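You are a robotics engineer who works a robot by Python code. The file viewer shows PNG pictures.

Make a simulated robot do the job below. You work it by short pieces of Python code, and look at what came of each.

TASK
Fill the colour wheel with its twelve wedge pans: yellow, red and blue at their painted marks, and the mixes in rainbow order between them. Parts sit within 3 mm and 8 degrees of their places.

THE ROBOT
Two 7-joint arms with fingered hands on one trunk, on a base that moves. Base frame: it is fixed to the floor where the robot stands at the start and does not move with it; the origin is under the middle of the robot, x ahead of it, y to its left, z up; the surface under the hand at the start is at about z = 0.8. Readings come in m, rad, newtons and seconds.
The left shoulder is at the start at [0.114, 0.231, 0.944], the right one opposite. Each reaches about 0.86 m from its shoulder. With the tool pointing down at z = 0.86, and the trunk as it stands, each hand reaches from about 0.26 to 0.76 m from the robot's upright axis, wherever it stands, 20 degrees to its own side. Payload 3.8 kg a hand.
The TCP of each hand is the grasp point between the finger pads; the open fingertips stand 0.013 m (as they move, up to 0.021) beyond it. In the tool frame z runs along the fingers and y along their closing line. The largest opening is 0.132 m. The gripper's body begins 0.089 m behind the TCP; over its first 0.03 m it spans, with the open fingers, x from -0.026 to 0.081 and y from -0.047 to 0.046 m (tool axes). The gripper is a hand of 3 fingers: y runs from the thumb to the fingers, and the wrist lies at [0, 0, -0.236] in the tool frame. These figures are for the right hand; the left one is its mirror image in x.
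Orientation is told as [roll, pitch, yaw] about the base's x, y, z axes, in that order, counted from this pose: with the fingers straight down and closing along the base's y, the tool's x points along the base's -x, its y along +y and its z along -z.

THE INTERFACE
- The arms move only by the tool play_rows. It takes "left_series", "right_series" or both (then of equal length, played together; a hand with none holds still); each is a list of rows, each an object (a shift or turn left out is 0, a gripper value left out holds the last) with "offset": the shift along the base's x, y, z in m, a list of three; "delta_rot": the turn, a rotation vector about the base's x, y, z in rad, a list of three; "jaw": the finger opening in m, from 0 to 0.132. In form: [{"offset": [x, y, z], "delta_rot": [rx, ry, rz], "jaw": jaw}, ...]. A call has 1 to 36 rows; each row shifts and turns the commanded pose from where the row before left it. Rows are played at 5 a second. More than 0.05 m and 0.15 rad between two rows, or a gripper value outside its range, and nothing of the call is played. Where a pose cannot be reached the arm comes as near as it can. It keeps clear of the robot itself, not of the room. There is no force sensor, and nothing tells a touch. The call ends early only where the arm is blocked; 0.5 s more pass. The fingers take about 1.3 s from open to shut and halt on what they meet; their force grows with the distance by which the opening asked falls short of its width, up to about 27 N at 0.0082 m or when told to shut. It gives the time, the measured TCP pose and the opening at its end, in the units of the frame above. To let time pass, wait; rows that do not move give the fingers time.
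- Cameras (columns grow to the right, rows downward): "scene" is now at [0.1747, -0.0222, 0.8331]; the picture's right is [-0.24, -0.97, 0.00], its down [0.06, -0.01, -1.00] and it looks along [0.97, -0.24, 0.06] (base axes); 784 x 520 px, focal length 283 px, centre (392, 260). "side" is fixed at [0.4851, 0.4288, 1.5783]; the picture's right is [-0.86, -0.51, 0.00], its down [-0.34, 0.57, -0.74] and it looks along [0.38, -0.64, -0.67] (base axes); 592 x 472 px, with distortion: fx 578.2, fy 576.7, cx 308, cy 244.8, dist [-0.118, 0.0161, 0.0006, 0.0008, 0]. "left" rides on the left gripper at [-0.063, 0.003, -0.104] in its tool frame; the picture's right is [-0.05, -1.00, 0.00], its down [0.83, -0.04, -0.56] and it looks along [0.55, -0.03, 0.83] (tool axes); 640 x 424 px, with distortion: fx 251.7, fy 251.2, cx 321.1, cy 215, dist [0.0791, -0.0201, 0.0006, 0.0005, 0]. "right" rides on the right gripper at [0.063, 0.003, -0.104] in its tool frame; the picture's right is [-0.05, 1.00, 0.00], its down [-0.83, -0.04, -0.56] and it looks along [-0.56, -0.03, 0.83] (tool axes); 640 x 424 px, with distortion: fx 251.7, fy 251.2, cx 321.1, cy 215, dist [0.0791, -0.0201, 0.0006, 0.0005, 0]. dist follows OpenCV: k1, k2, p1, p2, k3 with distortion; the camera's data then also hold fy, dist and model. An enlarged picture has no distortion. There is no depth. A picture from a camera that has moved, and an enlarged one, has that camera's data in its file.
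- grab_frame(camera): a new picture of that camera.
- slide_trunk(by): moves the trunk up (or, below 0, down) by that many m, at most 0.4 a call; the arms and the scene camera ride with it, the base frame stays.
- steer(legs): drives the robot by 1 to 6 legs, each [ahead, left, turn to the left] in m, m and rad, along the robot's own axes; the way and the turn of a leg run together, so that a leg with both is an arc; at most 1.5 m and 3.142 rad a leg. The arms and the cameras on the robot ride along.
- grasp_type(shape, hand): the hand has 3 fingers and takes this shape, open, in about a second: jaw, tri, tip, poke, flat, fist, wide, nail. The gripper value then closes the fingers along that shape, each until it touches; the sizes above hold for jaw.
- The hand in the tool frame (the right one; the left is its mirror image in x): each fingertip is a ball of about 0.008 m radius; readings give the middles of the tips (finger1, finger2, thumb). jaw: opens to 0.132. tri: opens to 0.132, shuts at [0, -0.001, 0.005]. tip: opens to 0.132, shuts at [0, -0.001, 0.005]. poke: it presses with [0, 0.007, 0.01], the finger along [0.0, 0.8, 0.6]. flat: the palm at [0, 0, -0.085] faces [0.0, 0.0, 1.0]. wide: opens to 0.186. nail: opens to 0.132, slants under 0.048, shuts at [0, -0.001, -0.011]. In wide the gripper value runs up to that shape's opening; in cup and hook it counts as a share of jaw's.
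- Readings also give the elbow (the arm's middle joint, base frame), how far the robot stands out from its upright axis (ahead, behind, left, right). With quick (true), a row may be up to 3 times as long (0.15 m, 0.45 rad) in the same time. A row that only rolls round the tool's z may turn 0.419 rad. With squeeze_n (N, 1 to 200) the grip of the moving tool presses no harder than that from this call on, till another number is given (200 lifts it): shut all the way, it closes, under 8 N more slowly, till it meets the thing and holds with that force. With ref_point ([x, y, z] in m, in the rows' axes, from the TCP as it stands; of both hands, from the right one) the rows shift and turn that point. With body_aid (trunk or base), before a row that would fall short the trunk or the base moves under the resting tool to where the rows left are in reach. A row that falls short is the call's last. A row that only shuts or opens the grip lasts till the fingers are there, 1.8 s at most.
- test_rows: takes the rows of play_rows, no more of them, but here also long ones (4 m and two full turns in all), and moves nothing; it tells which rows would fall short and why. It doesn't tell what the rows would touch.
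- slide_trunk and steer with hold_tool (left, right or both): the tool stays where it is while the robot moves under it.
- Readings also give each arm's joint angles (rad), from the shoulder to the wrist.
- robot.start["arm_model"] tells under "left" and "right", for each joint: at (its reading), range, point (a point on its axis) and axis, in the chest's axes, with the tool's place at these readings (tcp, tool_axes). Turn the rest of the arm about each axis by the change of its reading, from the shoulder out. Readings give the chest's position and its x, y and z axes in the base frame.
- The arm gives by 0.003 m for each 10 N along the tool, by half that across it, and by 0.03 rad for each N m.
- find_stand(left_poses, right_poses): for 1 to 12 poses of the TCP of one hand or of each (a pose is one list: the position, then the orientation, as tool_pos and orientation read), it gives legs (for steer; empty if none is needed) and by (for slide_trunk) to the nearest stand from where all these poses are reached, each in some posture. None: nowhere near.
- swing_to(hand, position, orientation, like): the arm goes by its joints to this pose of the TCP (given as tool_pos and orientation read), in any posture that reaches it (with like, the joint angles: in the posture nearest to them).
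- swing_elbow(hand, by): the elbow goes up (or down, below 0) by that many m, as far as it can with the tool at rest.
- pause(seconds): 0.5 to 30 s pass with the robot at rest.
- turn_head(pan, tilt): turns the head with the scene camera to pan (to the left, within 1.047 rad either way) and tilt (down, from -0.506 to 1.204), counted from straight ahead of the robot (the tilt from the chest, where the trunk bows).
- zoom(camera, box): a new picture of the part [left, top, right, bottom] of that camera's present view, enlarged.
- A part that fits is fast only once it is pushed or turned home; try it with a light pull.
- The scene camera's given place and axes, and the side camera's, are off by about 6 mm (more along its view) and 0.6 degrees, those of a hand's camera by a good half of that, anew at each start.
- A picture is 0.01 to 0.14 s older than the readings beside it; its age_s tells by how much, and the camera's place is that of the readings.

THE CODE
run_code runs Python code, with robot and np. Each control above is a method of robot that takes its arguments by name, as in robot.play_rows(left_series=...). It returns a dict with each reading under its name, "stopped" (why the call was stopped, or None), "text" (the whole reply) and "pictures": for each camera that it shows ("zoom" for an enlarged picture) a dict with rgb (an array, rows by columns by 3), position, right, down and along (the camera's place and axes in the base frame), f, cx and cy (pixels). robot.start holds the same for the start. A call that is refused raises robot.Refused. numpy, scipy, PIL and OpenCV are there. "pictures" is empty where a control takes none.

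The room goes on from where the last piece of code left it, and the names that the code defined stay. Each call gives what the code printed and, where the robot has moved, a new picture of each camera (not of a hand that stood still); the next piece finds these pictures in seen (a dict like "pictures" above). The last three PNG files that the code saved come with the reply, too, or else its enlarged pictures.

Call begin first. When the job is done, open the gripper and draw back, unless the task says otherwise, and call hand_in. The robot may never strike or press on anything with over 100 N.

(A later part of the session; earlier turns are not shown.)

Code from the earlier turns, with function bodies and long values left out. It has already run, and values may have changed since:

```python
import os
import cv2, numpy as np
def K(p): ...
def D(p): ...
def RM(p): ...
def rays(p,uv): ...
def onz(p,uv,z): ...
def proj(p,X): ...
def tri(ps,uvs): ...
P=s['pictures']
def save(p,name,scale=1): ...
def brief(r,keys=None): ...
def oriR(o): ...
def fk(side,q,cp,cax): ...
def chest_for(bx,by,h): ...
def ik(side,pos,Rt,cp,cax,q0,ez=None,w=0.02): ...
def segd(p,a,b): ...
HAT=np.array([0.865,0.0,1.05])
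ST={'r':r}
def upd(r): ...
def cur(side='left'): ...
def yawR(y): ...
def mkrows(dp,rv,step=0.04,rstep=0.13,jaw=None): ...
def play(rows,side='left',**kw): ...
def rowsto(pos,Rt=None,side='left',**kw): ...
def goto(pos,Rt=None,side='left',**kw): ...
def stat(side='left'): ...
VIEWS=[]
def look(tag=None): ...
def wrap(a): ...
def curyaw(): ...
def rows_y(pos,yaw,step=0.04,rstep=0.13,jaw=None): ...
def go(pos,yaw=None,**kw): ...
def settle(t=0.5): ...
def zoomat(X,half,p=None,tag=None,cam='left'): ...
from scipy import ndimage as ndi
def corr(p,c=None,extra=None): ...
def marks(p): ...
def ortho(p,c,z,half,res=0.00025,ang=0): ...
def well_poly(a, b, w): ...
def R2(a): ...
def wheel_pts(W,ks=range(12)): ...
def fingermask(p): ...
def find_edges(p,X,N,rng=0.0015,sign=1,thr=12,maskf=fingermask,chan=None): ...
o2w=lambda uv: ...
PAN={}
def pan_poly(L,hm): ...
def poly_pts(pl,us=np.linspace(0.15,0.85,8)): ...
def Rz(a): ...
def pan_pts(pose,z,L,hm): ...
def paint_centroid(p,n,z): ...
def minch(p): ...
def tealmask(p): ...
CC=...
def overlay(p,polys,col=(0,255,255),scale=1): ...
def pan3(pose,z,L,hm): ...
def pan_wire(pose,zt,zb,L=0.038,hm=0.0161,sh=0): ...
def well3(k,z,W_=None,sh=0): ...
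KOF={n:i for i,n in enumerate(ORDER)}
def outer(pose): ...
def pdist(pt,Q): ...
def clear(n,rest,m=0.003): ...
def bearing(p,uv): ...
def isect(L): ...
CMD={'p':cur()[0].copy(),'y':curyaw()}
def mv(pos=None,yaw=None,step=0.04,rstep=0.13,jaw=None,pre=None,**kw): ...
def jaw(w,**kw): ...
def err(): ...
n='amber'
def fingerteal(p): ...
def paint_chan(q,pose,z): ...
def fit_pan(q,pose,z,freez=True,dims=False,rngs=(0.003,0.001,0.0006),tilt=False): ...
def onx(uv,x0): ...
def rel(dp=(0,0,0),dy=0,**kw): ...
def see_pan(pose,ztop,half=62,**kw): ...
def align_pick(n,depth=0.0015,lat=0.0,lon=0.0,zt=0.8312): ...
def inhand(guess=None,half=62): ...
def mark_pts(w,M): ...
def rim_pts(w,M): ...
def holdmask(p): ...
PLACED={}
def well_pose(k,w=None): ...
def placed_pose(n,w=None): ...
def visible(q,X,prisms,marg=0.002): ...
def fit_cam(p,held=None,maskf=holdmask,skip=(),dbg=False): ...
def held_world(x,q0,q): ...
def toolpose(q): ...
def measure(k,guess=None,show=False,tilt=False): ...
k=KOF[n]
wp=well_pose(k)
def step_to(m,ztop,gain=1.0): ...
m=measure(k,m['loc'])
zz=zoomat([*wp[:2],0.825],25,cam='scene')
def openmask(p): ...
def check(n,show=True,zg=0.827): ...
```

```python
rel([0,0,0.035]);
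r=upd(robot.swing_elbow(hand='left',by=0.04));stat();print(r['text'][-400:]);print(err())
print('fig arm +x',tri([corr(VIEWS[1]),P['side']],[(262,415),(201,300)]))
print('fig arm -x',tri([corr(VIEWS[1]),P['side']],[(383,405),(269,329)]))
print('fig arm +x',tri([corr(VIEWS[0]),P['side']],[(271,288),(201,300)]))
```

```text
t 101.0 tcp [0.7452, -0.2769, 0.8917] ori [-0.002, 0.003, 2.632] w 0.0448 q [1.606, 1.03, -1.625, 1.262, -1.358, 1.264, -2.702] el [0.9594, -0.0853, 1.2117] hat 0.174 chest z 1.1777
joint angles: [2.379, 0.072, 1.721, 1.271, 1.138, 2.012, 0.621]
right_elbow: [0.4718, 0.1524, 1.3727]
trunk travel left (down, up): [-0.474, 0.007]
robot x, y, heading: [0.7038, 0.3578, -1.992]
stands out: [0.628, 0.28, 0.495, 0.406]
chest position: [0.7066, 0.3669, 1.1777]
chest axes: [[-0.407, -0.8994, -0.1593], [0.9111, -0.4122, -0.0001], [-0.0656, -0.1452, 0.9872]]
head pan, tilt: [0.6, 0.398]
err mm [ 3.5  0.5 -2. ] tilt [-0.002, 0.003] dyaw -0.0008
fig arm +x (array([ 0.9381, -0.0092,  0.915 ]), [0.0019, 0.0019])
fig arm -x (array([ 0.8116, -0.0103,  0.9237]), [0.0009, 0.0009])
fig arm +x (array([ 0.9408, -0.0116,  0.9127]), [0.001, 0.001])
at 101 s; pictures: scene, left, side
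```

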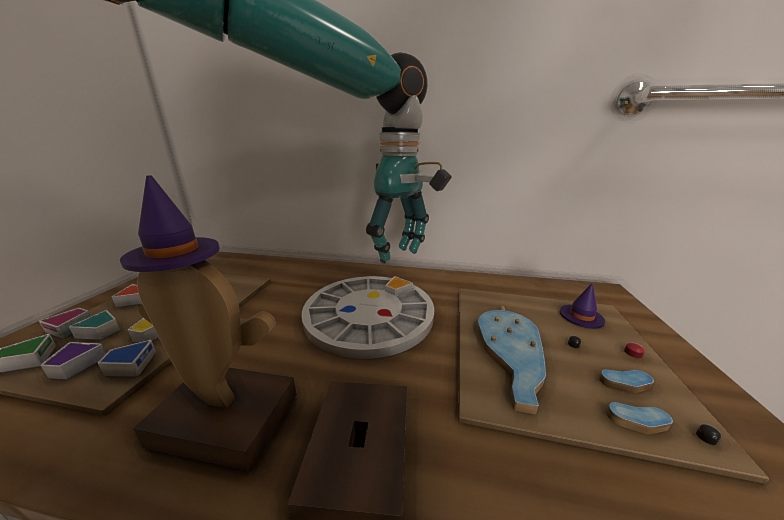

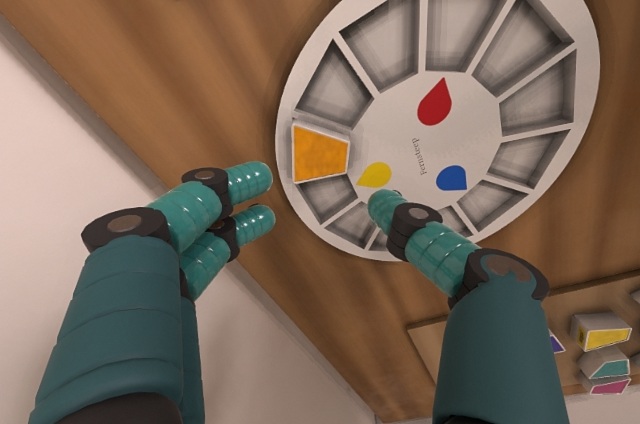

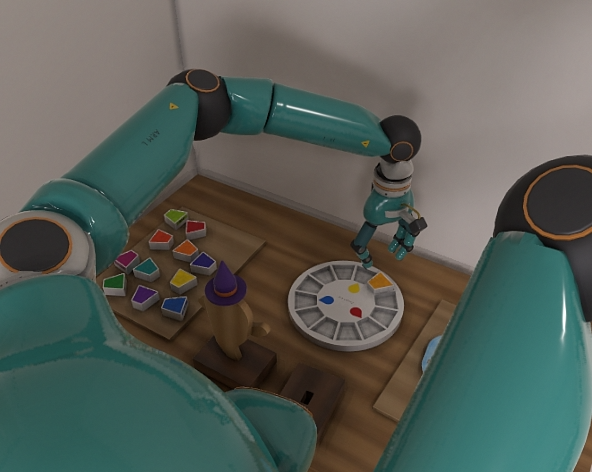

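```python
CMD['p']=CMD['p']+np.array([0.003,0.0,-0.0015])
def hatd():
    r=ST['r'];t,Rm,pts=fk('left',r['left_joint angles'],np.array(r['chest position']),r['chest axes'])
    return min(segd(HAT,pts[1],pts[3]),segd(HAT,pts[3],pts[5]),segd(HAT,pts[5],t))
def guard():
    el=ST['r']['left_elbow']
    if el[0]>1.235 or hatd()<0.125: stat();raise RuntimeError('arm too near')
def elbow_up(zmin=1.2):
    el=ST['r']['left_elbow']
    if el[2]<zmin-0.01: upd(robot.swing_elbow(hand='left',by=float(zmin+0.015-el[2])))
def pan_rel(pose,zt=0.8312):
    x,nk,res,q=see_pan(pose,zt,half=66)
    assert nk>40 and res<0.1,(nk,res)
    t,Rt=toolpose(q);loc=Rt.T@(np.array([x[0],x[1],x[3]])-t)
    ty=np.arctan2(Rt[1,1],Rt[0,1])
    return x,t,Rt,loc,wrap(x[2]-ty),q
def approach(n,yaw=None,w=0.046):
    c=PAN[n];yaw=wrap(c[2]-np.pi/2) if yaw is None else yaw
    if CMD['p'][0]<0.95:
        mv([CMD['p'][0],CMD['p'][1],0.89]);elbow_up()
        mv([1.09,-0.21,0.89],yaw,step=0.035,jaw=w);guard()
    else:
        mv([CMD['p'][0],CMD['p'][1],0.885]);mv([1.09,-0.19,0.885],yaw,jaw=w)
    mv([c[0],c[1],0.88],step=0.03);guard();mv([c[0],c[1],0.862],step=0.012);settle();guard()
def descend(n,depth=0.0005,lat=0.0,lon=0.0,dth=0.0):
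    for h in (0.017,0.0155,0.0):
        x,t,Rt,loc,dy,q=pan_rel(PAN[n]);PAN[n]=x[:3].copy()
        Ry=yawR(x[2]-np.pi/2+dth)
        d=np.array([x[0],x[1],x[3]-depth+h])+(0.0008+lon)*Ry[:,1]+lat*Ry[:,0]-t
        print('  pan in tool',(loc*1000).round(1),'dyaw %.3f'%dy)
        if h==0.0155 and np.linalg.norm(d[:2])<0.0008: continue
        rel(d,dy+dth,step=0.008);settle()
    x,t,Rt,loc,dy,q=pan_rel(PAN[n]);print('  at grip',(loc*1000).round(1),'dyaw %.3f'%dy);guard()
    return loc,q
def grip(n):
    jaw(0.0,squeeze_n=10);settle()
    w=ST['r']['left_grip_width'];assert 0.033<w<0.04,w
    rel([0,0,0.02],step=0.006);rel([0,0,0.03],step=0.015);settle()
    t,Rt=cur();x,t,Rt,loc,dy,q=pan_rel([t[0],t[1],curyaw()+np.pi/2],t[2]+0.0005)
    print('  held',n,(loc*1000).round(1),'dyaw %.3f'%dy,'w',w);HELD['loc']=loc;HELD['dy']=dy
    return q
HELD={}
n='blue';approach(n);stat()
```

```text
t 114.3 tcp [1.0289, -0.0401, 0.8629] ori [-0.001, 0.001, 1.995] w 0.0448 q [1.585, 2.08, -2.056, 2.281, -1.688, 0.937, 2.906] el [1.1967, 0.1298, 1.2752] hat 0.169 chest z 1.1776
at 114 s; pictures: scene, left, side
```

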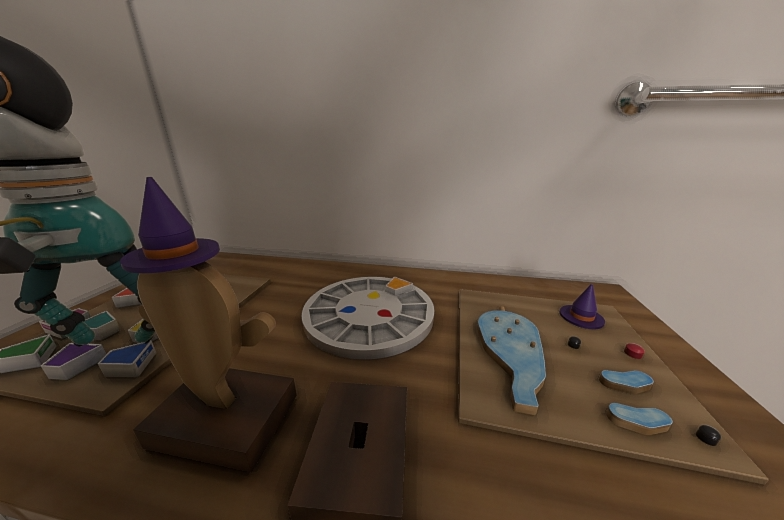

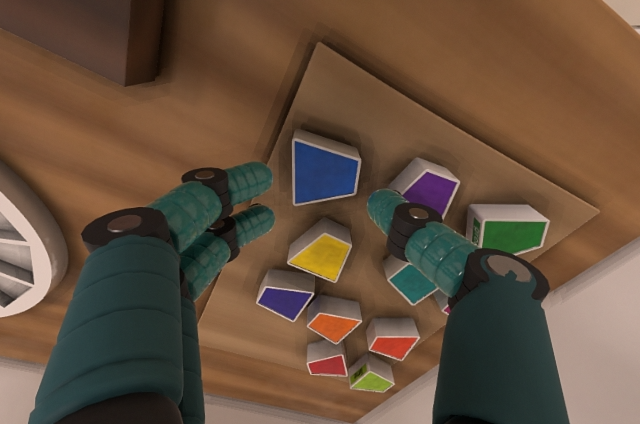

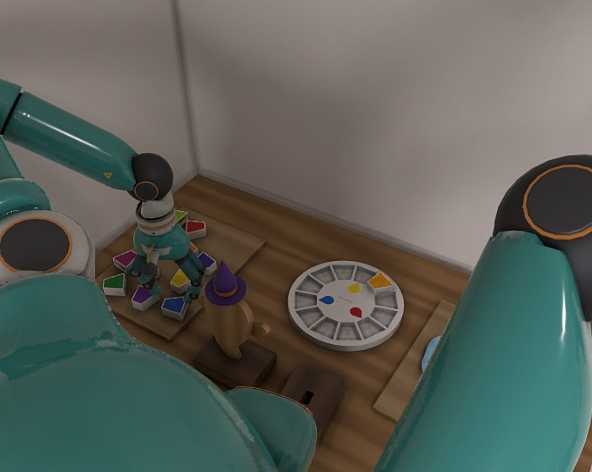

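```python
loc,q=descend(n);save(q,'a.png');stat()
assert abs(loc[1]+0.0008)<0.002 and abs(loc[0])<0.003
q=grip(n);save(q,'b.png');stat()
```

```text
pan in tool [-0.3 -3.4 32. ] dyaw -0.005
  pan in tool [-1.2 -0.  16.5] dyaw -0.003
  pan in tool [ 0.6 -1.2 15. ] dyaw 0.006
  at grip [-0.2 -0.4 -0.3] dyaw -0.004
t 118.0 tcp [1.0308, -0.039, 0.8297] ori [-0.001, 0.0, 1.997] w 0.0448 q [1.518, 2.0, -2.108, 2.243, -1.763, 0.82, 2.964] el [1.188, 0.1056, 1.2742] hat 0.171 chest z 1.1776
  held blue [ 0.2 -0.3 -0. ] dyaw -0.008 w 0.0352
t 122.2 tcp [1.0313, -0.0388, 0.8792] ori [0.0, 0.0, 1.997] w 0.0352 q [1.642, 2.135, -2.046, 2.297, -1.649, 1.007, 2.864] el [1.2033, 0.1453, 1.2799] hat 0.171 chest z 1.1775
at 122 s; pictures: scene, left, side, a.png, b.png
```

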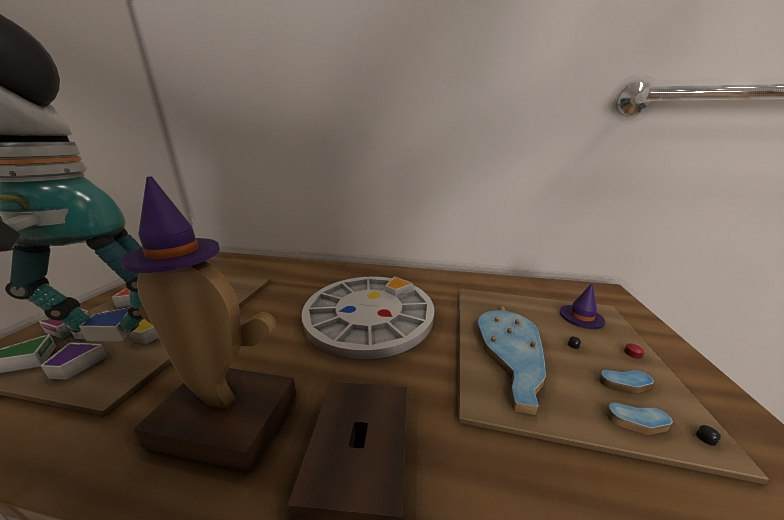

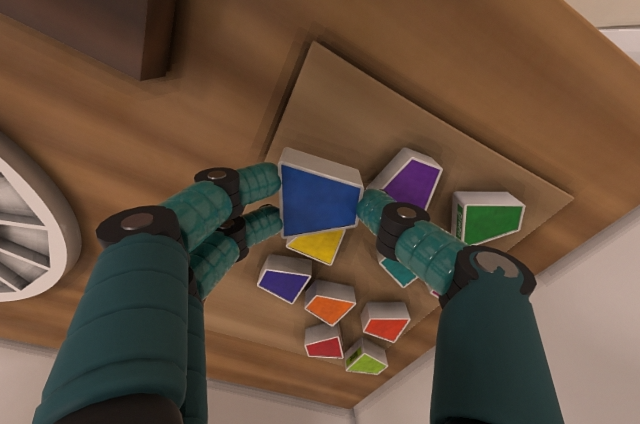

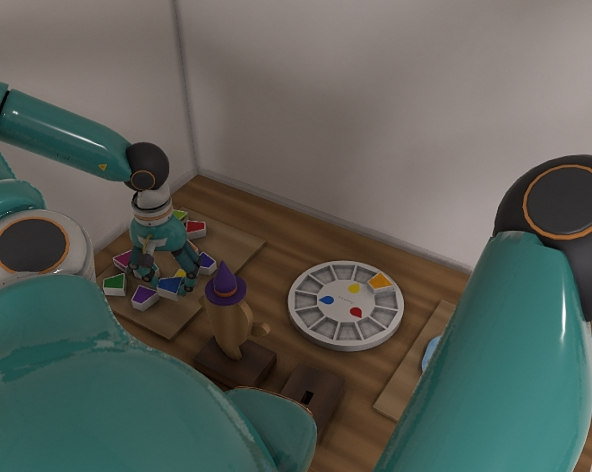

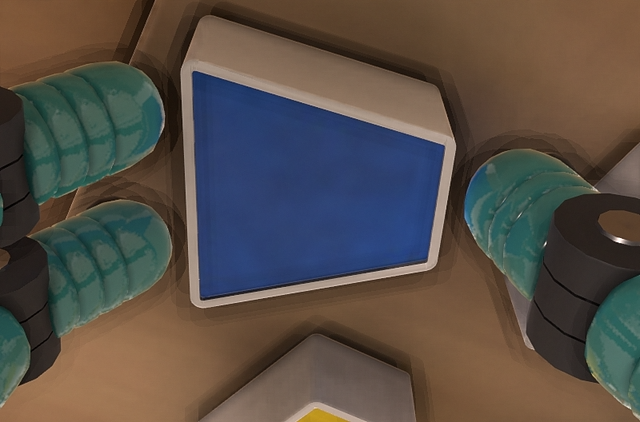

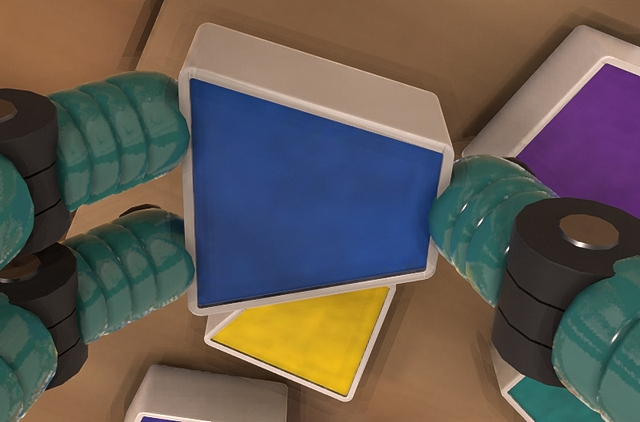

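```python
def carry(n,yaw=None):
    k=KOF[n];wp=well_pose(k)
    if yaw is None:
        yaw=wrap(wp[2]-np.pi/2-HELD['dy']);yaw=yaw-2*np.pi if yaw>2.2 else yaw
    if CMD['p'][0]>0.95:
        mv([1.08,-0.21,0.89],step=0.03);guard()
        ymid=float(np.clip(yaw,-3.2,2.1))
        mv([0.92,-0.24,0.89],ymid,step=0.03);elbow_up(1.21);guard()
    off=yawR(yaw)@HELD['loc']
    mv([wp[0]-off[0],wp[1]-off[1],0.885],yaw,step=0.03);elbow_up();guard()
    mv([wp[0]-off[0],wp[1]-off[1],0.856],step=0.012);settle();guard()
def scenez(n,name):
    wp=well_pose(KOF[n]);zz=zoomat([*wp[:2],0.825],25,cam='scene');save(zz,name,1.0)
def insert(n):
    k=KOF[n];m=measure(k,HELD['loc']);assert m['ok'] and np.linalg.norm(m['e'][:2])<0.007
    step_to(m,0.847);m=measure(k,m['loc']);assert m['ok']
    step_to(m,0.8405,0.8);m=measure(k,m['loc']);assert m['ok']
    loc0=m['loc']
    for i in range(7):
        if np.linalg.norm(m['e'][:2])<0.00055 and abs(m['e'][2])<0.01: break
        step_to(m,0.8397,0.55);m=measure(k,m['loc']);assert m['ok']
    assert np.linalg.norm(m['e'][:2])<0.0008
    step_to(m,0.8360,0.4);m=measure(k,m['loc']);guard()
    HELD['m']=m
    assert m['ok'] and np.linalg.norm(m['loc']-loc0)<0.0008 and np.linalg.norm(m['e'][:2])<0.001,'contact?'
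    step_to(m,0.8330-m['loc'][2],0.3);m=measure(k,m['loc']);HELD['m']=m
    assert m['ok'] and np.linalg.norm(m['loc']-loc0)<0.001 and m['h'][3]<0.8358,'contact?'
    return m
def release(n):
    jaw(0.046);settle();rel([0,0,0.025],step=0.008);settle()
    x=check(n,zg=0.8296);stat()
    d=PLACED[n];assert np.linalg.norm(d[:2])<0.0015 and d[3]<0.8308,'not seated'
carry(n);stat();m=insert(n);scenez(n,'a.png');release(n)
```

```text
t 132.2 tcp [0.8413, -0.1777, 0.8555] ori [0.001, 0.002, -1.023] w 0.035 q [1.613, 1.375, -1.84, 1.82, -1.477, 1.028, 0.12] el [1.0613, -0.0453, 1.2408] hat 0.170 chest z 1.1794
  inhand [-0.15 -0.43 -0.85] 63 0.02 | cam [-0.6  0.   0.7] [37, 32, 121] 0.06 | to go rad/tan mm [ 2.02 -0.48] yaw -0.0123 top z 0.8577 tilt [0.001, 0.002] 
  inhand [-0.16 -0.43 -0.87] 63 0.02 | cam [-0.8 -0.8  1. ] [37, 29, 114] 0.04 | to go rad/tan mm [ 0.45 -0.2 ] yaw 0.0048 top z 0.8466 tilt [0.002, 0.005] 
  inhand [-0.21 -0.43 -0.96] 63 0.03 | cam [-0.9 -1.6  0.8] [34, 29, 113] 0.05 | to go rad/tan mm [0.54 0.76] yaw -0.0046 top z 0.8408 tilt [0.002, 0.004] 
  inhand [-0.18 -0.43 -0.91] 63 0.03 | cam [-0.  -1.3  0.2] [34, 28, 111] 0.06 | to go rad/tan mm [0.47 0.37] yaw 0.0040 top z 0.8394 tilt [0.001, 0.004] 
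  inhand [-0.18 -0.43 -0.91] 63 0.03 | cam [-0.1 -1.3  0.3] [34, 28, 111] 0.06 | to go rad/tan mm [0.53 0.28] yaw 0.0043 top z 0.8394 tilt [0.001, 0.004] 
  inhand [-0.16 -0.43 -0.88] 63 0.02 | cam [ 0.6 -0.   1.8] [34, 29, 111] 0.05 | to go rad/tan mm [0.54 0.31] yaw -0.0039 top z 0.8402 tilt [0.0, 0.004] 
  inhand [-0.19 -0.44 -0.93] 63 0.03 | cam [-0.5 -1.3  0.8] [35, 28, 110] 0.05 | to go rad/tan mm [-0.84 -0.24] yaw -0.0042 top z 0.8402 tilt [0.002, 0.003] 
  inhand [-0.19 -0.44 -0.94] 63 0.03 | cam [-0.8 -1.   1.1] [35, 27, 108] 0.05 | to go rad/tan mm [ 0.12 -0.55] yaw -0.0039 top z 0.8391 tilt [0.002, 0.003] 
  inhand [-0.18 -0.43 -0.91] 63 0.03 | cam [-0.9 -0.5  1.5] [35, 29, 109] 0.05 | to go rad/tan mm [-0.87 -0.19] yaw 0.0044 top z 0.8400 tilt [0.002, 0.004] 
  inhand [-0.19 -0.43 -0.93] 63 0.03 | cam [-1.2 -1.6  1.7] [35, 28, 110] 0.05 | to go rad/tan mm [0.43 0.4 ] yaw 0.0044 top z 0.8398 tilt [0.002, 0.004] 
  inhand [-0.25 -0.45 -1.09] 61 0.04 | cam [-0.7 -1.1  1.8] [32, 28, 109] 0.06 | to go rad/tan mm [0.58 0.14] yaw 0.0040 top z 0.8361 tilt [0.002, 0.004] 
  inhand [-0.16 -0.44 -0.98] 63 0.03 | cam [ 0.  -0.8  1.3] [31, 28, 110] 0.05 | to go rad/tan mm [-0.4  0.3] yaw -0.0009 top z 0.8341 tilt [0.001, 0.004] 
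 seated blue off mm [0.21 0.35] yaw 0.008 top 0.8293 tilt [0. 0.] 64 0.02 cam [-0.  -1.6  0.4  0.8 -1.1 -0.1] [30, 25, 101] 0.05
t 146.8 tcp [0.8438, -0.1776, 0.8563] ori [0.001, 0.005, -1.028] w 0.0444 q [1.62, 1.382, -1.852, 1.824, -1.471, 1.025, 0.106] el [1.0649, -0.0437, 1.2439] hat 0.170 chest z 1.1794
at 147 s; pictures: scene, left, side, a.png, c.png
```

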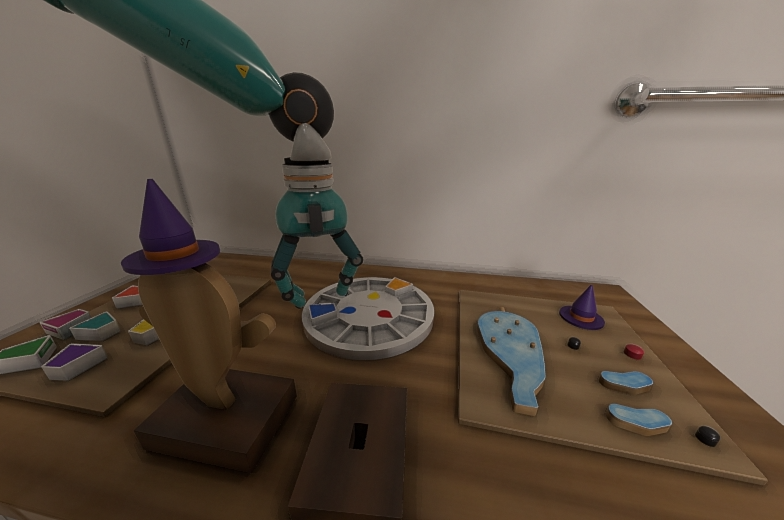

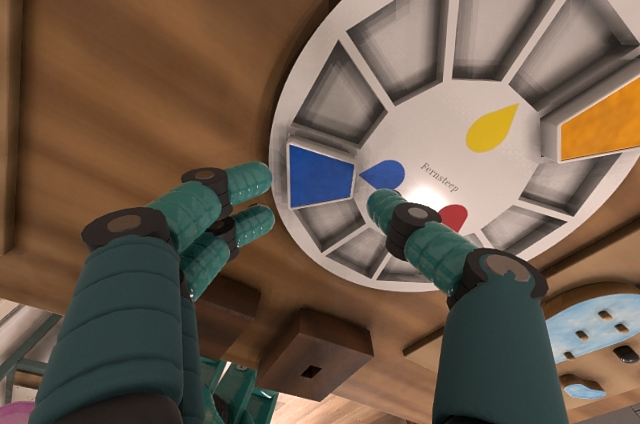

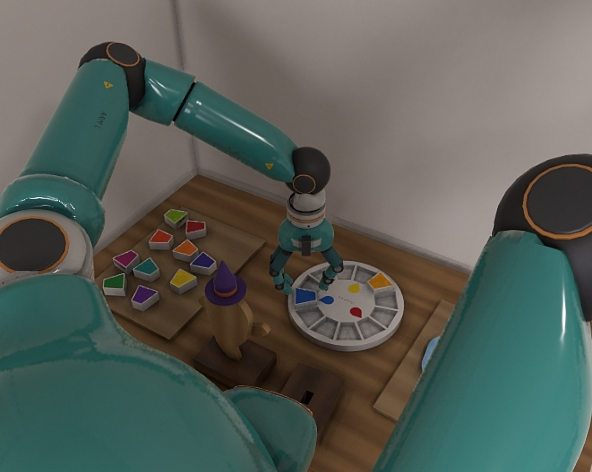

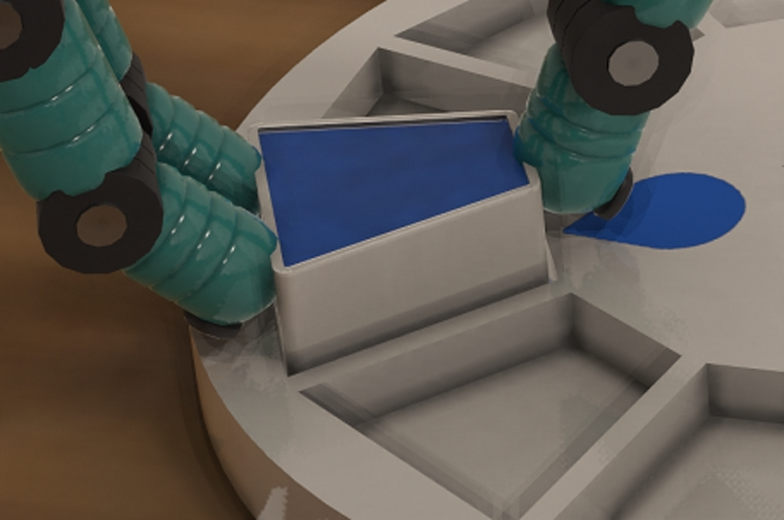

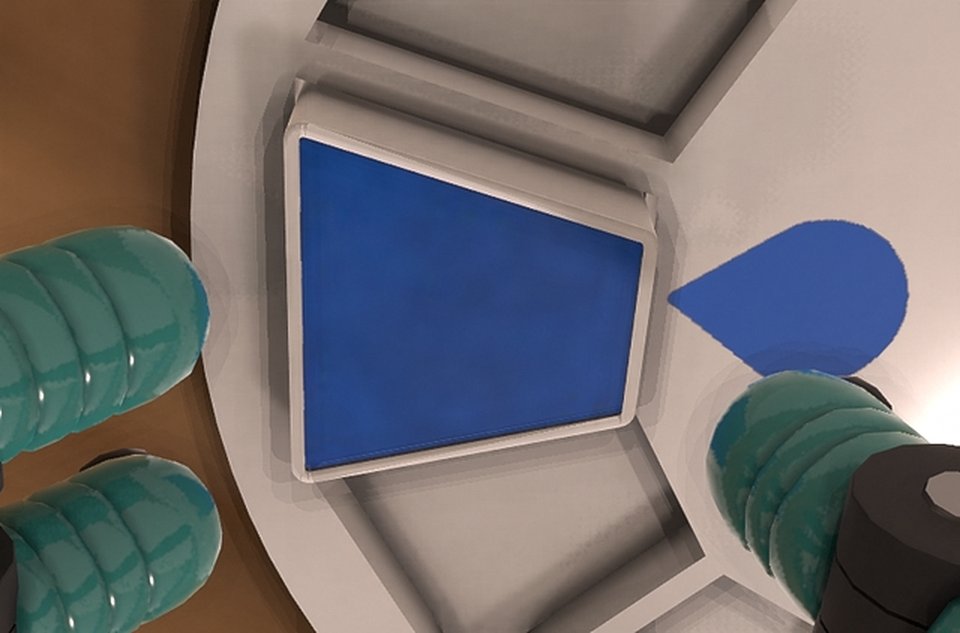

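```python
def insert(n):
    k=KOF[n];m=measure(k,HELD['loc']);assert m['ok'] and np.linalg.norm(m['e'][:2])<0.007
    step_to(m,0.851);m=measure(k,m['loc']);assert m['ok']
    for i in range(3):
        if np.linalg.norm(m['e'][:2])<0.0015: break
        step_to(m,0.850,0.8);m=measure(k,m['loc']);assert m['ok']
    step_to(m,0.8405,0.7);m=measure(k,m['loc']);assert m['ok']
    loc0=m['loc']
    for i in range(9):
        if np.abs(R2(well_pose(k)[2]).T@m['e'][:2]).max()<0.00055 and abs(m['e'][2])<0.01: break
        step_to(m,0.8397,0.45);m=measure(k,m['loc']);assert m['ok']
    HELD['m']=m
    assert np.linalg.norm(m['e'][:2])<0.0008
    step_to(m,0.8360,0.4);m=measure(k,m['loc']);guard()
    HELD['m']=m
    assert m['ok'] and np.linalg.norm(m['loc']-loc0)<0.0008 and np.linalg.norm(m['e'][:2])<0.001,'contact?'
    step_to(m,0.8330-m['loc'][2],0.3);m=measure(k,m['loc']);HELD['m']=m
    assert m['ok'] and np.linalg.norm(m['loc']-loc0)<0.001 and m['h'][3]<0.8358,'contact?'
    return m
def pick(n,yaw=None,**kw):
    approach(n,yaw);stat()
    loc,q=descend(n,**kw);save(q,'a.png')
    assert abs(loc[1]+0.0008)<0.0022 and abs(loc[0]+kw.get('lat',0))<0.003
    q=grip(n);stat()
n='violet';pick(n)
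```

```text
t 154.4 tcp [1.0897, -0.0261, 0.8626] ori [0.004, 0.0, -3.026] w 0.0447 q [1.375, 2.199, -1.957, 2.213, -1.595, 0.845, -2.365] el [1.205, 0.1683, 1.296] hat 0.227 chest z 1.1791
  pan in tool [ 3.1 -1.3 32. ] dyaw -0.002
  pan in tool [-1.  -0.9 16. ] dyaw -0.002
  pan in tool [ 0.  -0.9 15. ] dyaw -0.002
  at grip [ 0.2 -0.1  0.3] dyaw 0.006
  held violet [ 0.   0.5 -0.4] dyaw -0.008 w 0.0343
t 162.1 tcp [1.0931, -0.0255, 0.8796] ori [0.003, 0.0, -3.034] w 0.0345 q [1.403, 2.257, -1.922, 2.232, -1.557, 0.906, -2.416] el [1.2061, 0.1842, 1.2979] hat 0.230 chest z 1.1779
at 162 s; pictures: scene, left, side, a.png
```

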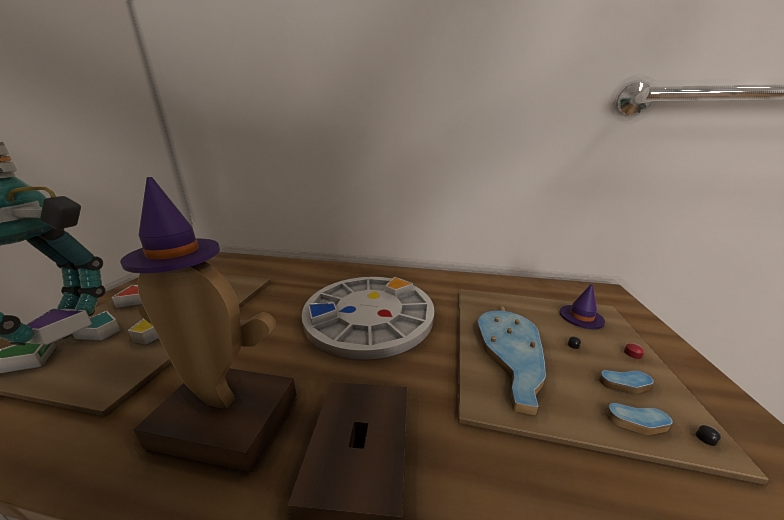

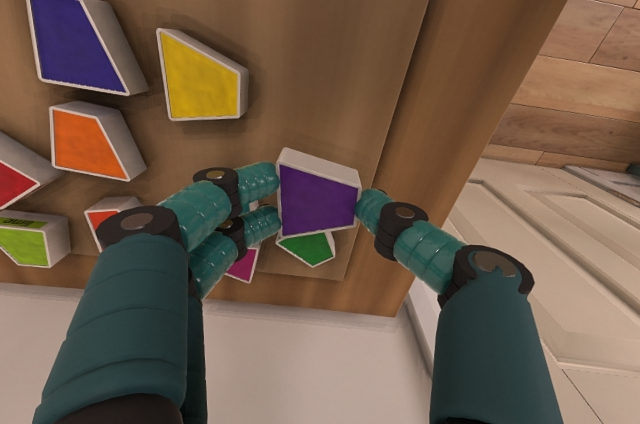

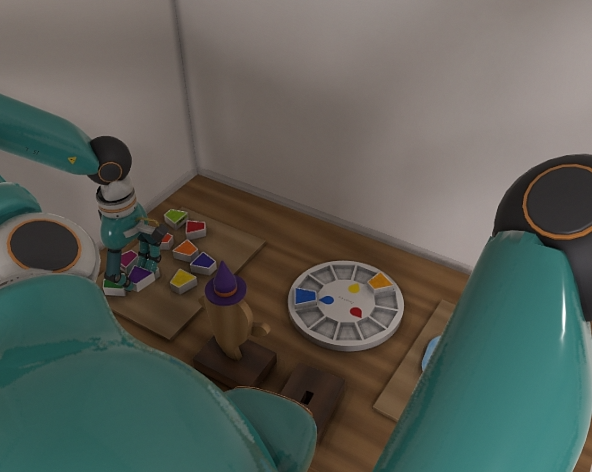

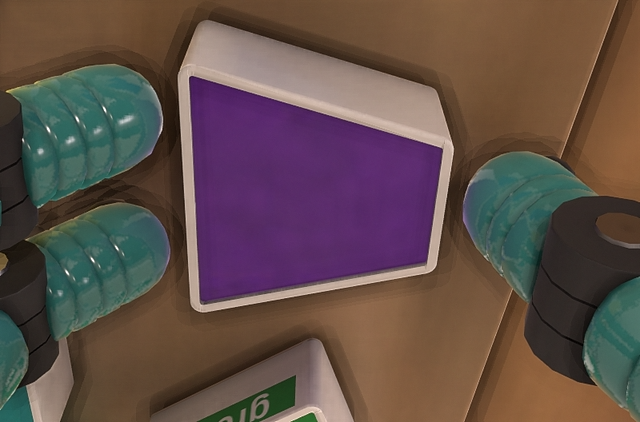

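```python
carry(n);stat();m=measure(KOF[n],HELD['loc'],tilt=True);m=insert(n);scenez(n,'a.png');release(n)
```

```text
t 172.6 tcp [0.7774, -0.1425, 0.8559] ori [0.006, 0.002, 0.016] w 0.0338 q [1.745, 1.237, -1.951, 1.908, -1.492, 0.977, 1.386] el [1.0169, -0.0629, 1.2558] hat 0.151 chest z 1.1769
  inhand [ 0.04  0.15 -0.71] 60 0.01 | cam [-0.2 -1.  -0.4] [36, 28, 103] 0.05 | to go rad/tan mm [-0.97 -1.96] yaw -0.0063 top z 0.8577 tilt [0.006, 0.002] [-0.001 -0.001]
  inhand [ 0.05  0.16 -0.7 ] 60 0.01 | cam [-0.2 -1.  -0.4] [36, 28, 103] 0.05 | to go rad/tan mm [-0.98 -1.97] yaw -0.0070 top z 0.8577 tilt [0.006, 0.002] 
  inhand [ 0.05  0.16 -0.7 ] 60 0.02 | cam [ 0.7 -1.4  0.7] [36, 27, 106] 0.06 | to go rad/tan mm [1.47 0.44] yaw -0.0066 top z 0.8515 tilt [0.005, 0.0] 
  inhand [ 0.04  0.16 -0.71] 60 0.02 | cam [ 0.7 -1.2 -0.6] [36, 27, 102] 0.06 | to go rad/tan mm [ 0.2  -0.38] yaw 0.0021 top z 0.8498 tilt [0.003, 0.003] 
  inhand [ 0.08  0.16 -0.65] 60 0.02 | cam [ 1.  -0.7  1.8] [36, 25, 94] 0.06 | to go rad/tan mm [-0.17  0.61] yaw 0.0018 top z 0.8404 tilt [0.003, 0.003] 
  inhand [ 0.06  0.16 -0.69] 60 0.02 | cam [ 0.9 -0.4 -0.4] [36, 25, 93] 0.05 | to go rad/tan mm [-0.03 -0.44] yaw 0.0018 top z 0.8393 tilt [0.003, 0.003] 
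  inhand [ 0.03  0.15 -0.75] 60 0.02 | cam [ 1.2 -1.   0.8] [36, 25, 93] 0.05 | to go rad/tan mm [-0.08 -0.34] yaw 0.0016 top z 0.8363 tilt [0.003, 0.003] 
  inhand [ 0.03  0.15 -0.77] 60 0.01 | cam [ 0.9 -1.4  0.7] [36, 22, 92] 0.05 | to go rad/tan mm [-0.07 -0.29] yaw 0.0022 top z 0.8336 tilt [0.003, 0.001] 
 seated violet off mm [-0.46  0.52] yaw 0.004 top 0.8295 tilt [-0.001  0.001] 64 0.03 cam [-0.1 -0.9 -0.4 -0.5 -0.2 -1. ] [36, 23, 92] 0.06
t 182.6 tcp [0.7795, -0.1426, 0.8581] ori [0.003, 0.003, 0.008] w 0.0457 q [1.735, 1.246, -1.937, 1.908, -1.496, 0.986, 1.372] el [1.0177, -0.0643, 1.2562] hat 0.151 chest z 1.1769
at 183 s; pictures: scene, left, side, a.png, c.png
```

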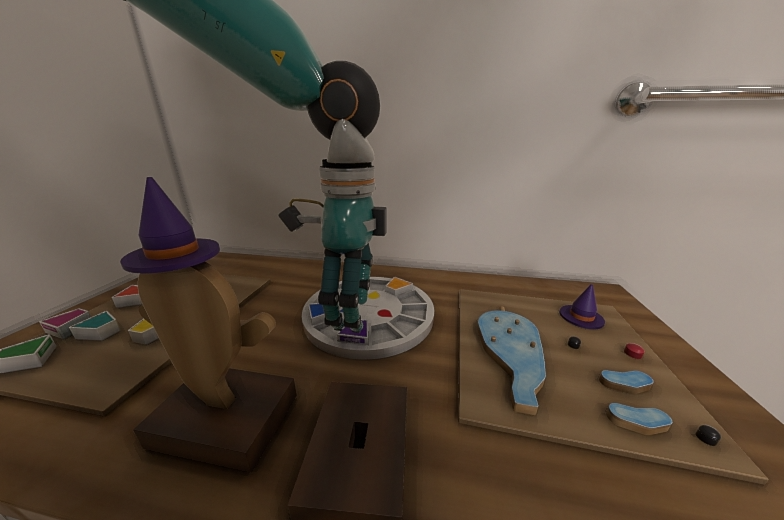

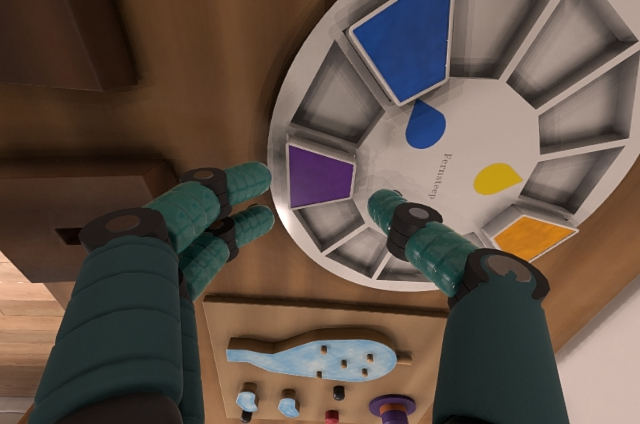

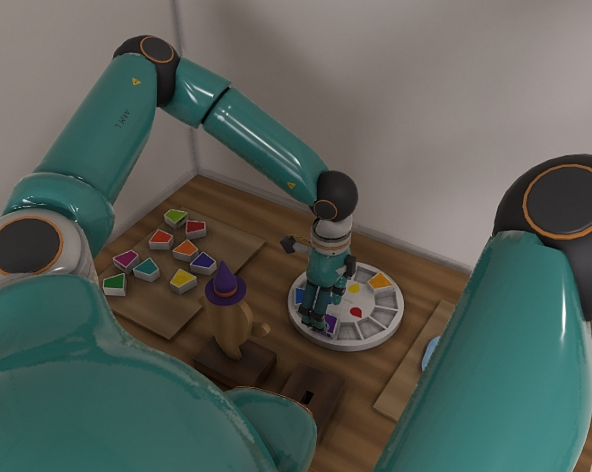

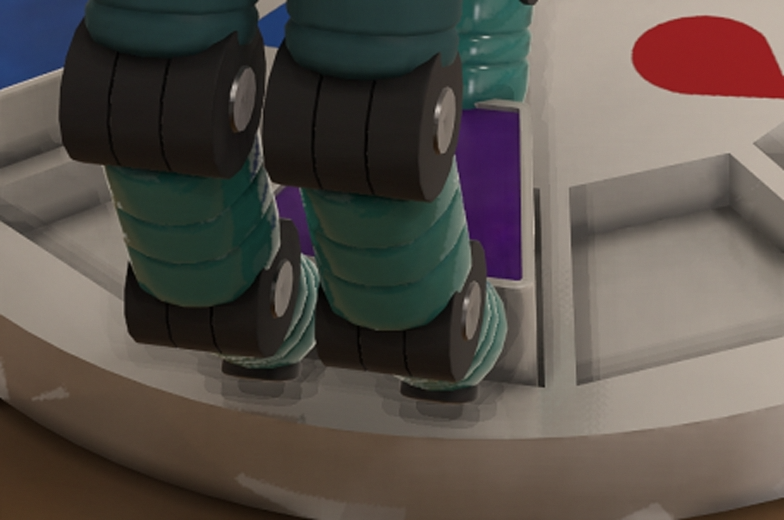

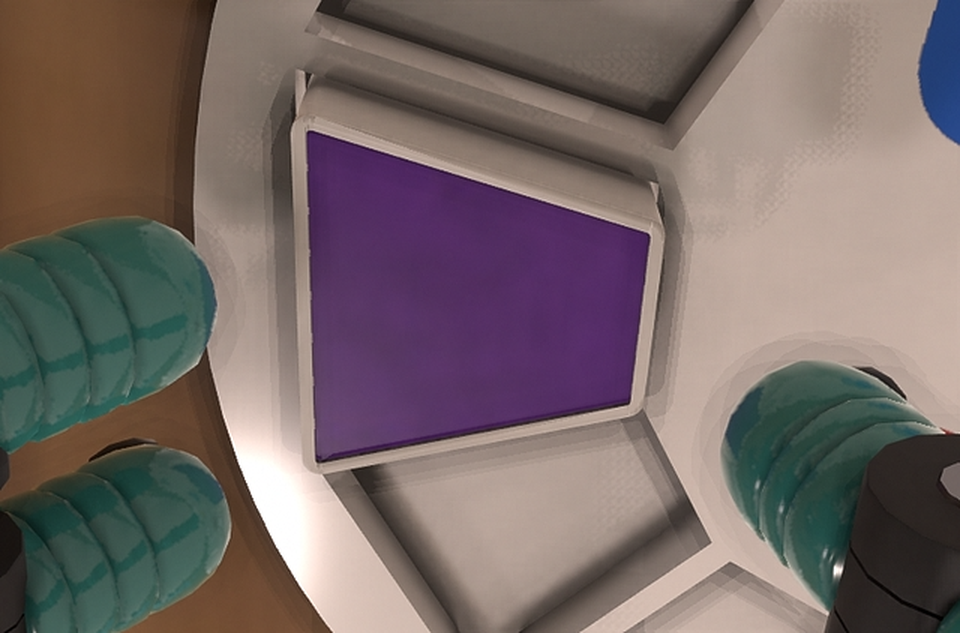

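```python
def approach(n,yaw=None,w=0.046,at=None):
    c=PAN[n] if at is None else at;yaw=wrap(c[2]-np.pi/2) if yaw is None else yaw
    if CMD['p'][0]<0.95:
        mv([CMD['p'][0],CMD['p'][1],0.89])
        if CMD['p'][1]>-0.2: mv([CMD['p'][0]+0.02,-0.22,0.89])
        elbow_up()
        mv([1.09,-0.21,0.89],yaw,step=0.035,jaw=w);guard()
    else:
        mv([CMD['p'][0],CMD['p'][1],0.885]);mv([1.09,-0.19,0.885],yaw,jaw=w)
    mv([c[0],c[1],0.88],step=0.03);guard();mv([c[0],c[1],0.862],step=0.012);settle();guard()
n='vermilion';pick(n)
```

```text
t 189.3 tcp [1.1647, -0.1646, 0.8627] ori [0.0, 0.003, -1.328] w 0.0457 q [1.388, 1.918, -1.92, 1.56, -1.168, 0.932, -1.161] el [1.1817, 0.0812, 1.2679] hat 0.269 chest z 1.1775
  pan in tool [-1.5  3.2 31.7] dyaw -0.005
  pan in tool [-0.3 -0.8 16.1] dyaw -0.005
  pan in tool [-0.4 -0.8 16. ] dyaw -0.004
  at grip [ 0.1 -0.6 -0. ] dyaw 0.004
  held vermilion [ 0.3  0.2 -0.1] dyaw -0.002 w 0.0344
t 196.0 tcp [1.169, -0.165, 0.8808] ori [0.0, 0.003, -1.337] w 0.0344 q [1.379, 1.951, -1.864, 1.562, -1.171, 0.986, -1.18] el [1.1829, 0.0897, 1.2748] hat 0.270 chest z 1.1775
at 196 s; pictures: scene, left, side, a.png
```

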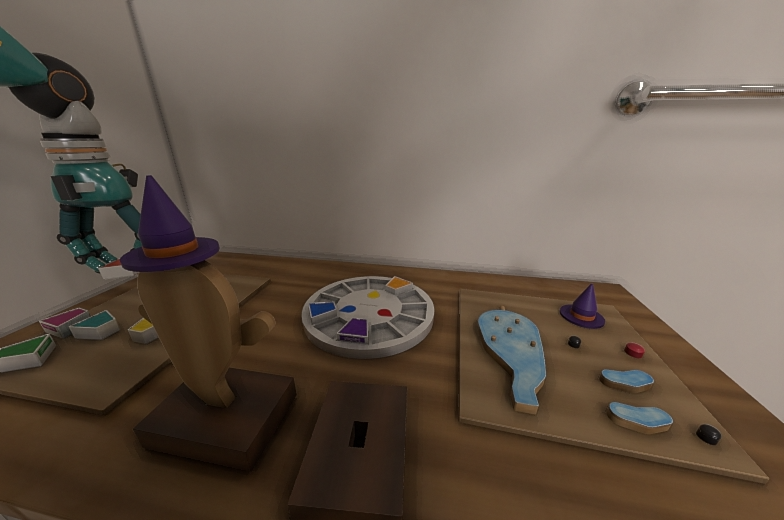

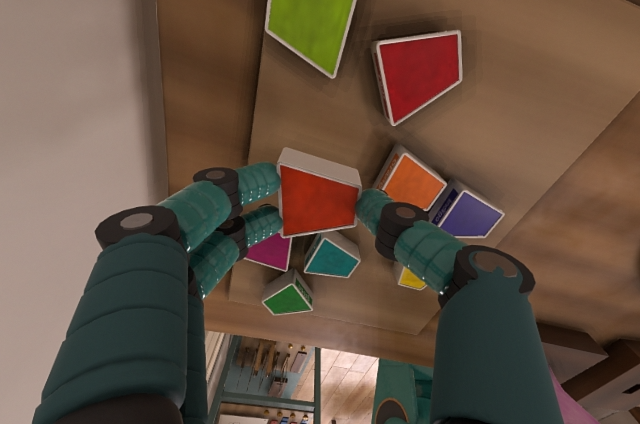

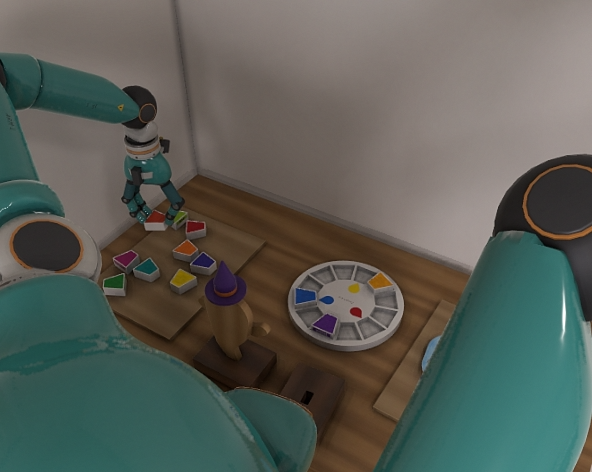

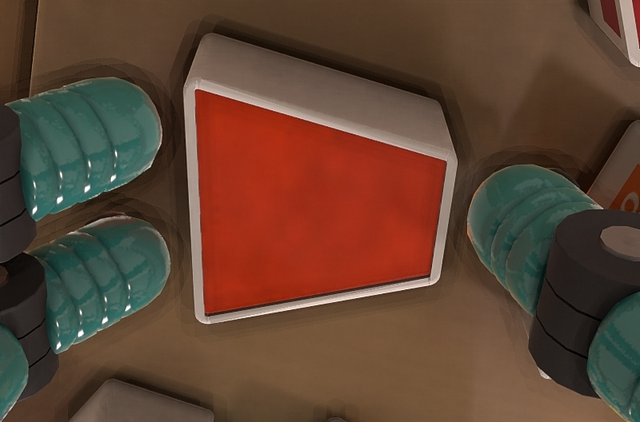

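```python
carry(n);stat();m=insert(n);scenez(n,'a.png');release(n)
```

```text
t 205.9 tcp [0.7052, -0.213, 0.8564] ori [0.001, 0.003, 1.585] w 0.0344 q [1.681, 0.991, -1.81, 1.491, -1.363, 1.086, 2.779] el [0.944, -0.0896, 1.2261] hat 0.178 chest z 1.1784
  inhand [ 0.6  -0.65  0.95] 62 0.04 | cam [ 1.6 -0.4 -0.3] [36, 29, 82] 0.05 | to go rad/tan mm [-1.98  0.83] yaw -0.0144 top z 0.8561 tilt [0.001, 0.003] 
  inhand [ 0.61 -0.64  0.96] 62 0.04 | cam [ 2.4  0.7 -0.2] [36, 29, 78] 0.05 | to go rad/tan mm [-0.48  0.01] yaw -0.0001 top z 0.8512 tilt [0.001, 0.0] 
  inhand [ 0.56 -0.5   0.87] 62 0.05 | cam [1.5 0.2 0.6] [36, 27, 74] 0.05 | to go rad/tan mm [0.47 0.37] yaw 0.0009 top z 0.8405 tilt [0.001, 0.0] 
  inhand [ 0.55 -0.47  0.86] 62 0.04 | cam [1.9 0.7 1.7] [36, 26, 70] 0.07 | to go rad/tan mm [-0.61  0.25] yaw 0.0008 top z 0.8366 tilt [0.001, 0.0] 
  inhand [ 0.57 -0.49  0.9 ] 62 0.04 | cam [1.3 0.6 0.9] [36, 24, 70] 0.06 | to go rad/tan mm [-0.27 -0.46] yaw 0.0006 top z 0.8321 tilt [0.001, 0.0] 
 seated vermilion off mm [-0.   0.7] yaw 0.001 top 0.8295 tilt [-0.014 -0.003] 64 0.02 cam [1.6 0.7 0.4 0.1 0.7 0.8] [35, 25, 71] 0.05
t 213.4 tcp [0.7075, -0.2144, 0.855] ori [0.001, 0.002, 1.571] w 0.0464 q [1.674, 0.997, -1.803, 1.489, -1.367, 1.089, 2.759] el [0.9457, -0.0884, 1.2258] hat 0.178 chest z 1.1784
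at 213 s; pictures: scene, left, side, a.png, c.png
```

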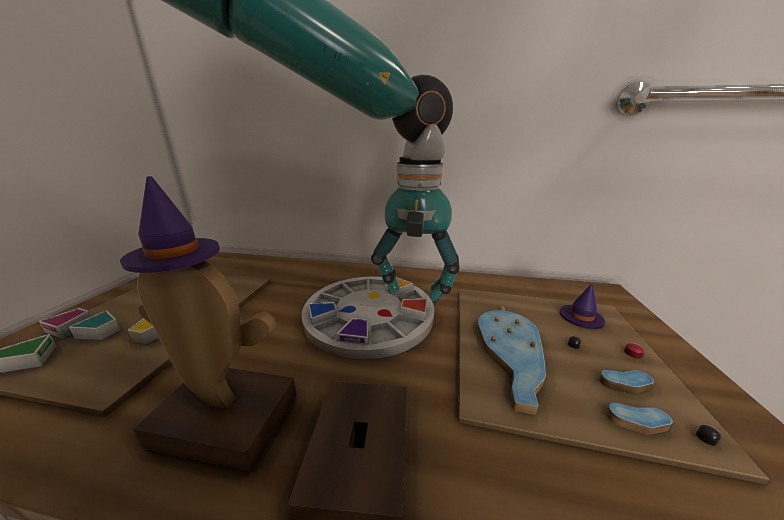

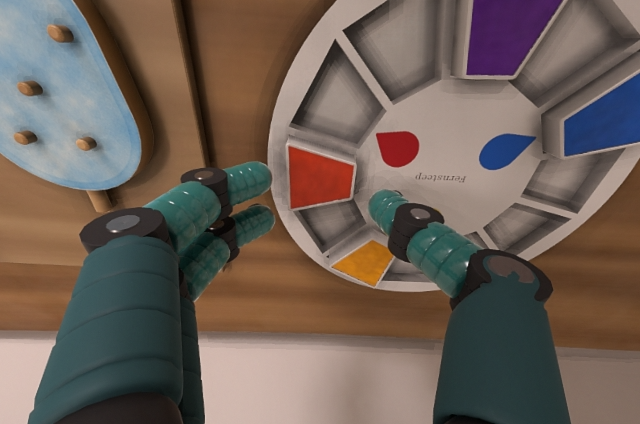

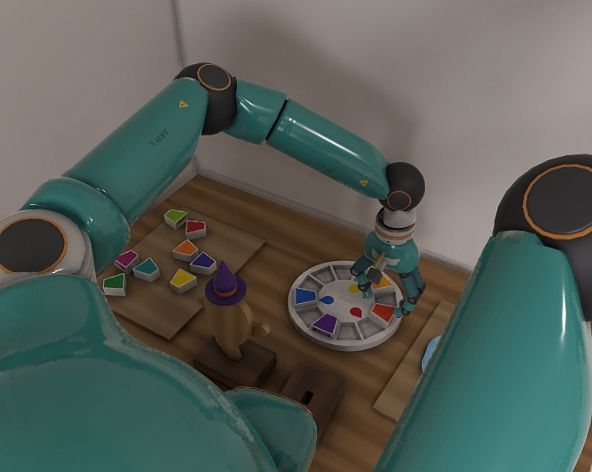

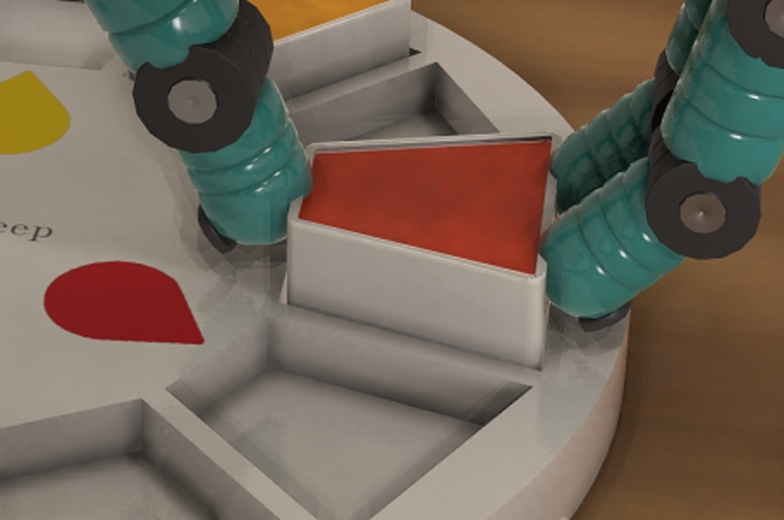

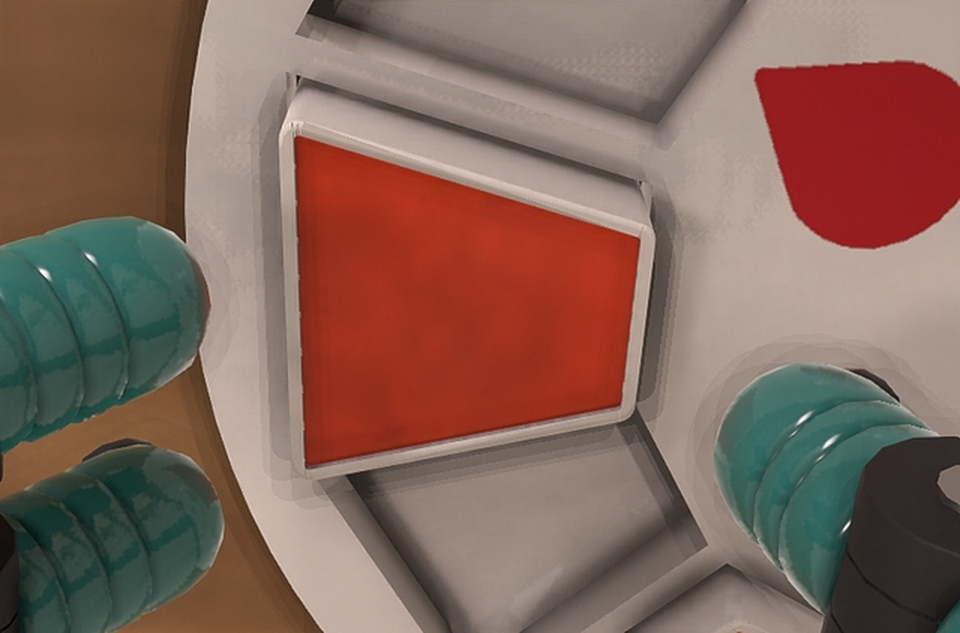

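```python
n='magenta';approach(n);stat()
zz=robot.zoom(camera='side',box=[40,120,240,280])
```

```text
t 220.4 tcp [1.1823, -0.0878, 0.8614] ori [0.003, 0.002, -0.145] w 0.0464 q [1.367, 2.122, -1.981, 1.801, -1.265, 0.848, 0.049] el [1.2014, 0.1439, 1.288] hat 0.272 chest z 1.1774
at 220 s; pictures: scene, left, side, 406_zoom.png
```

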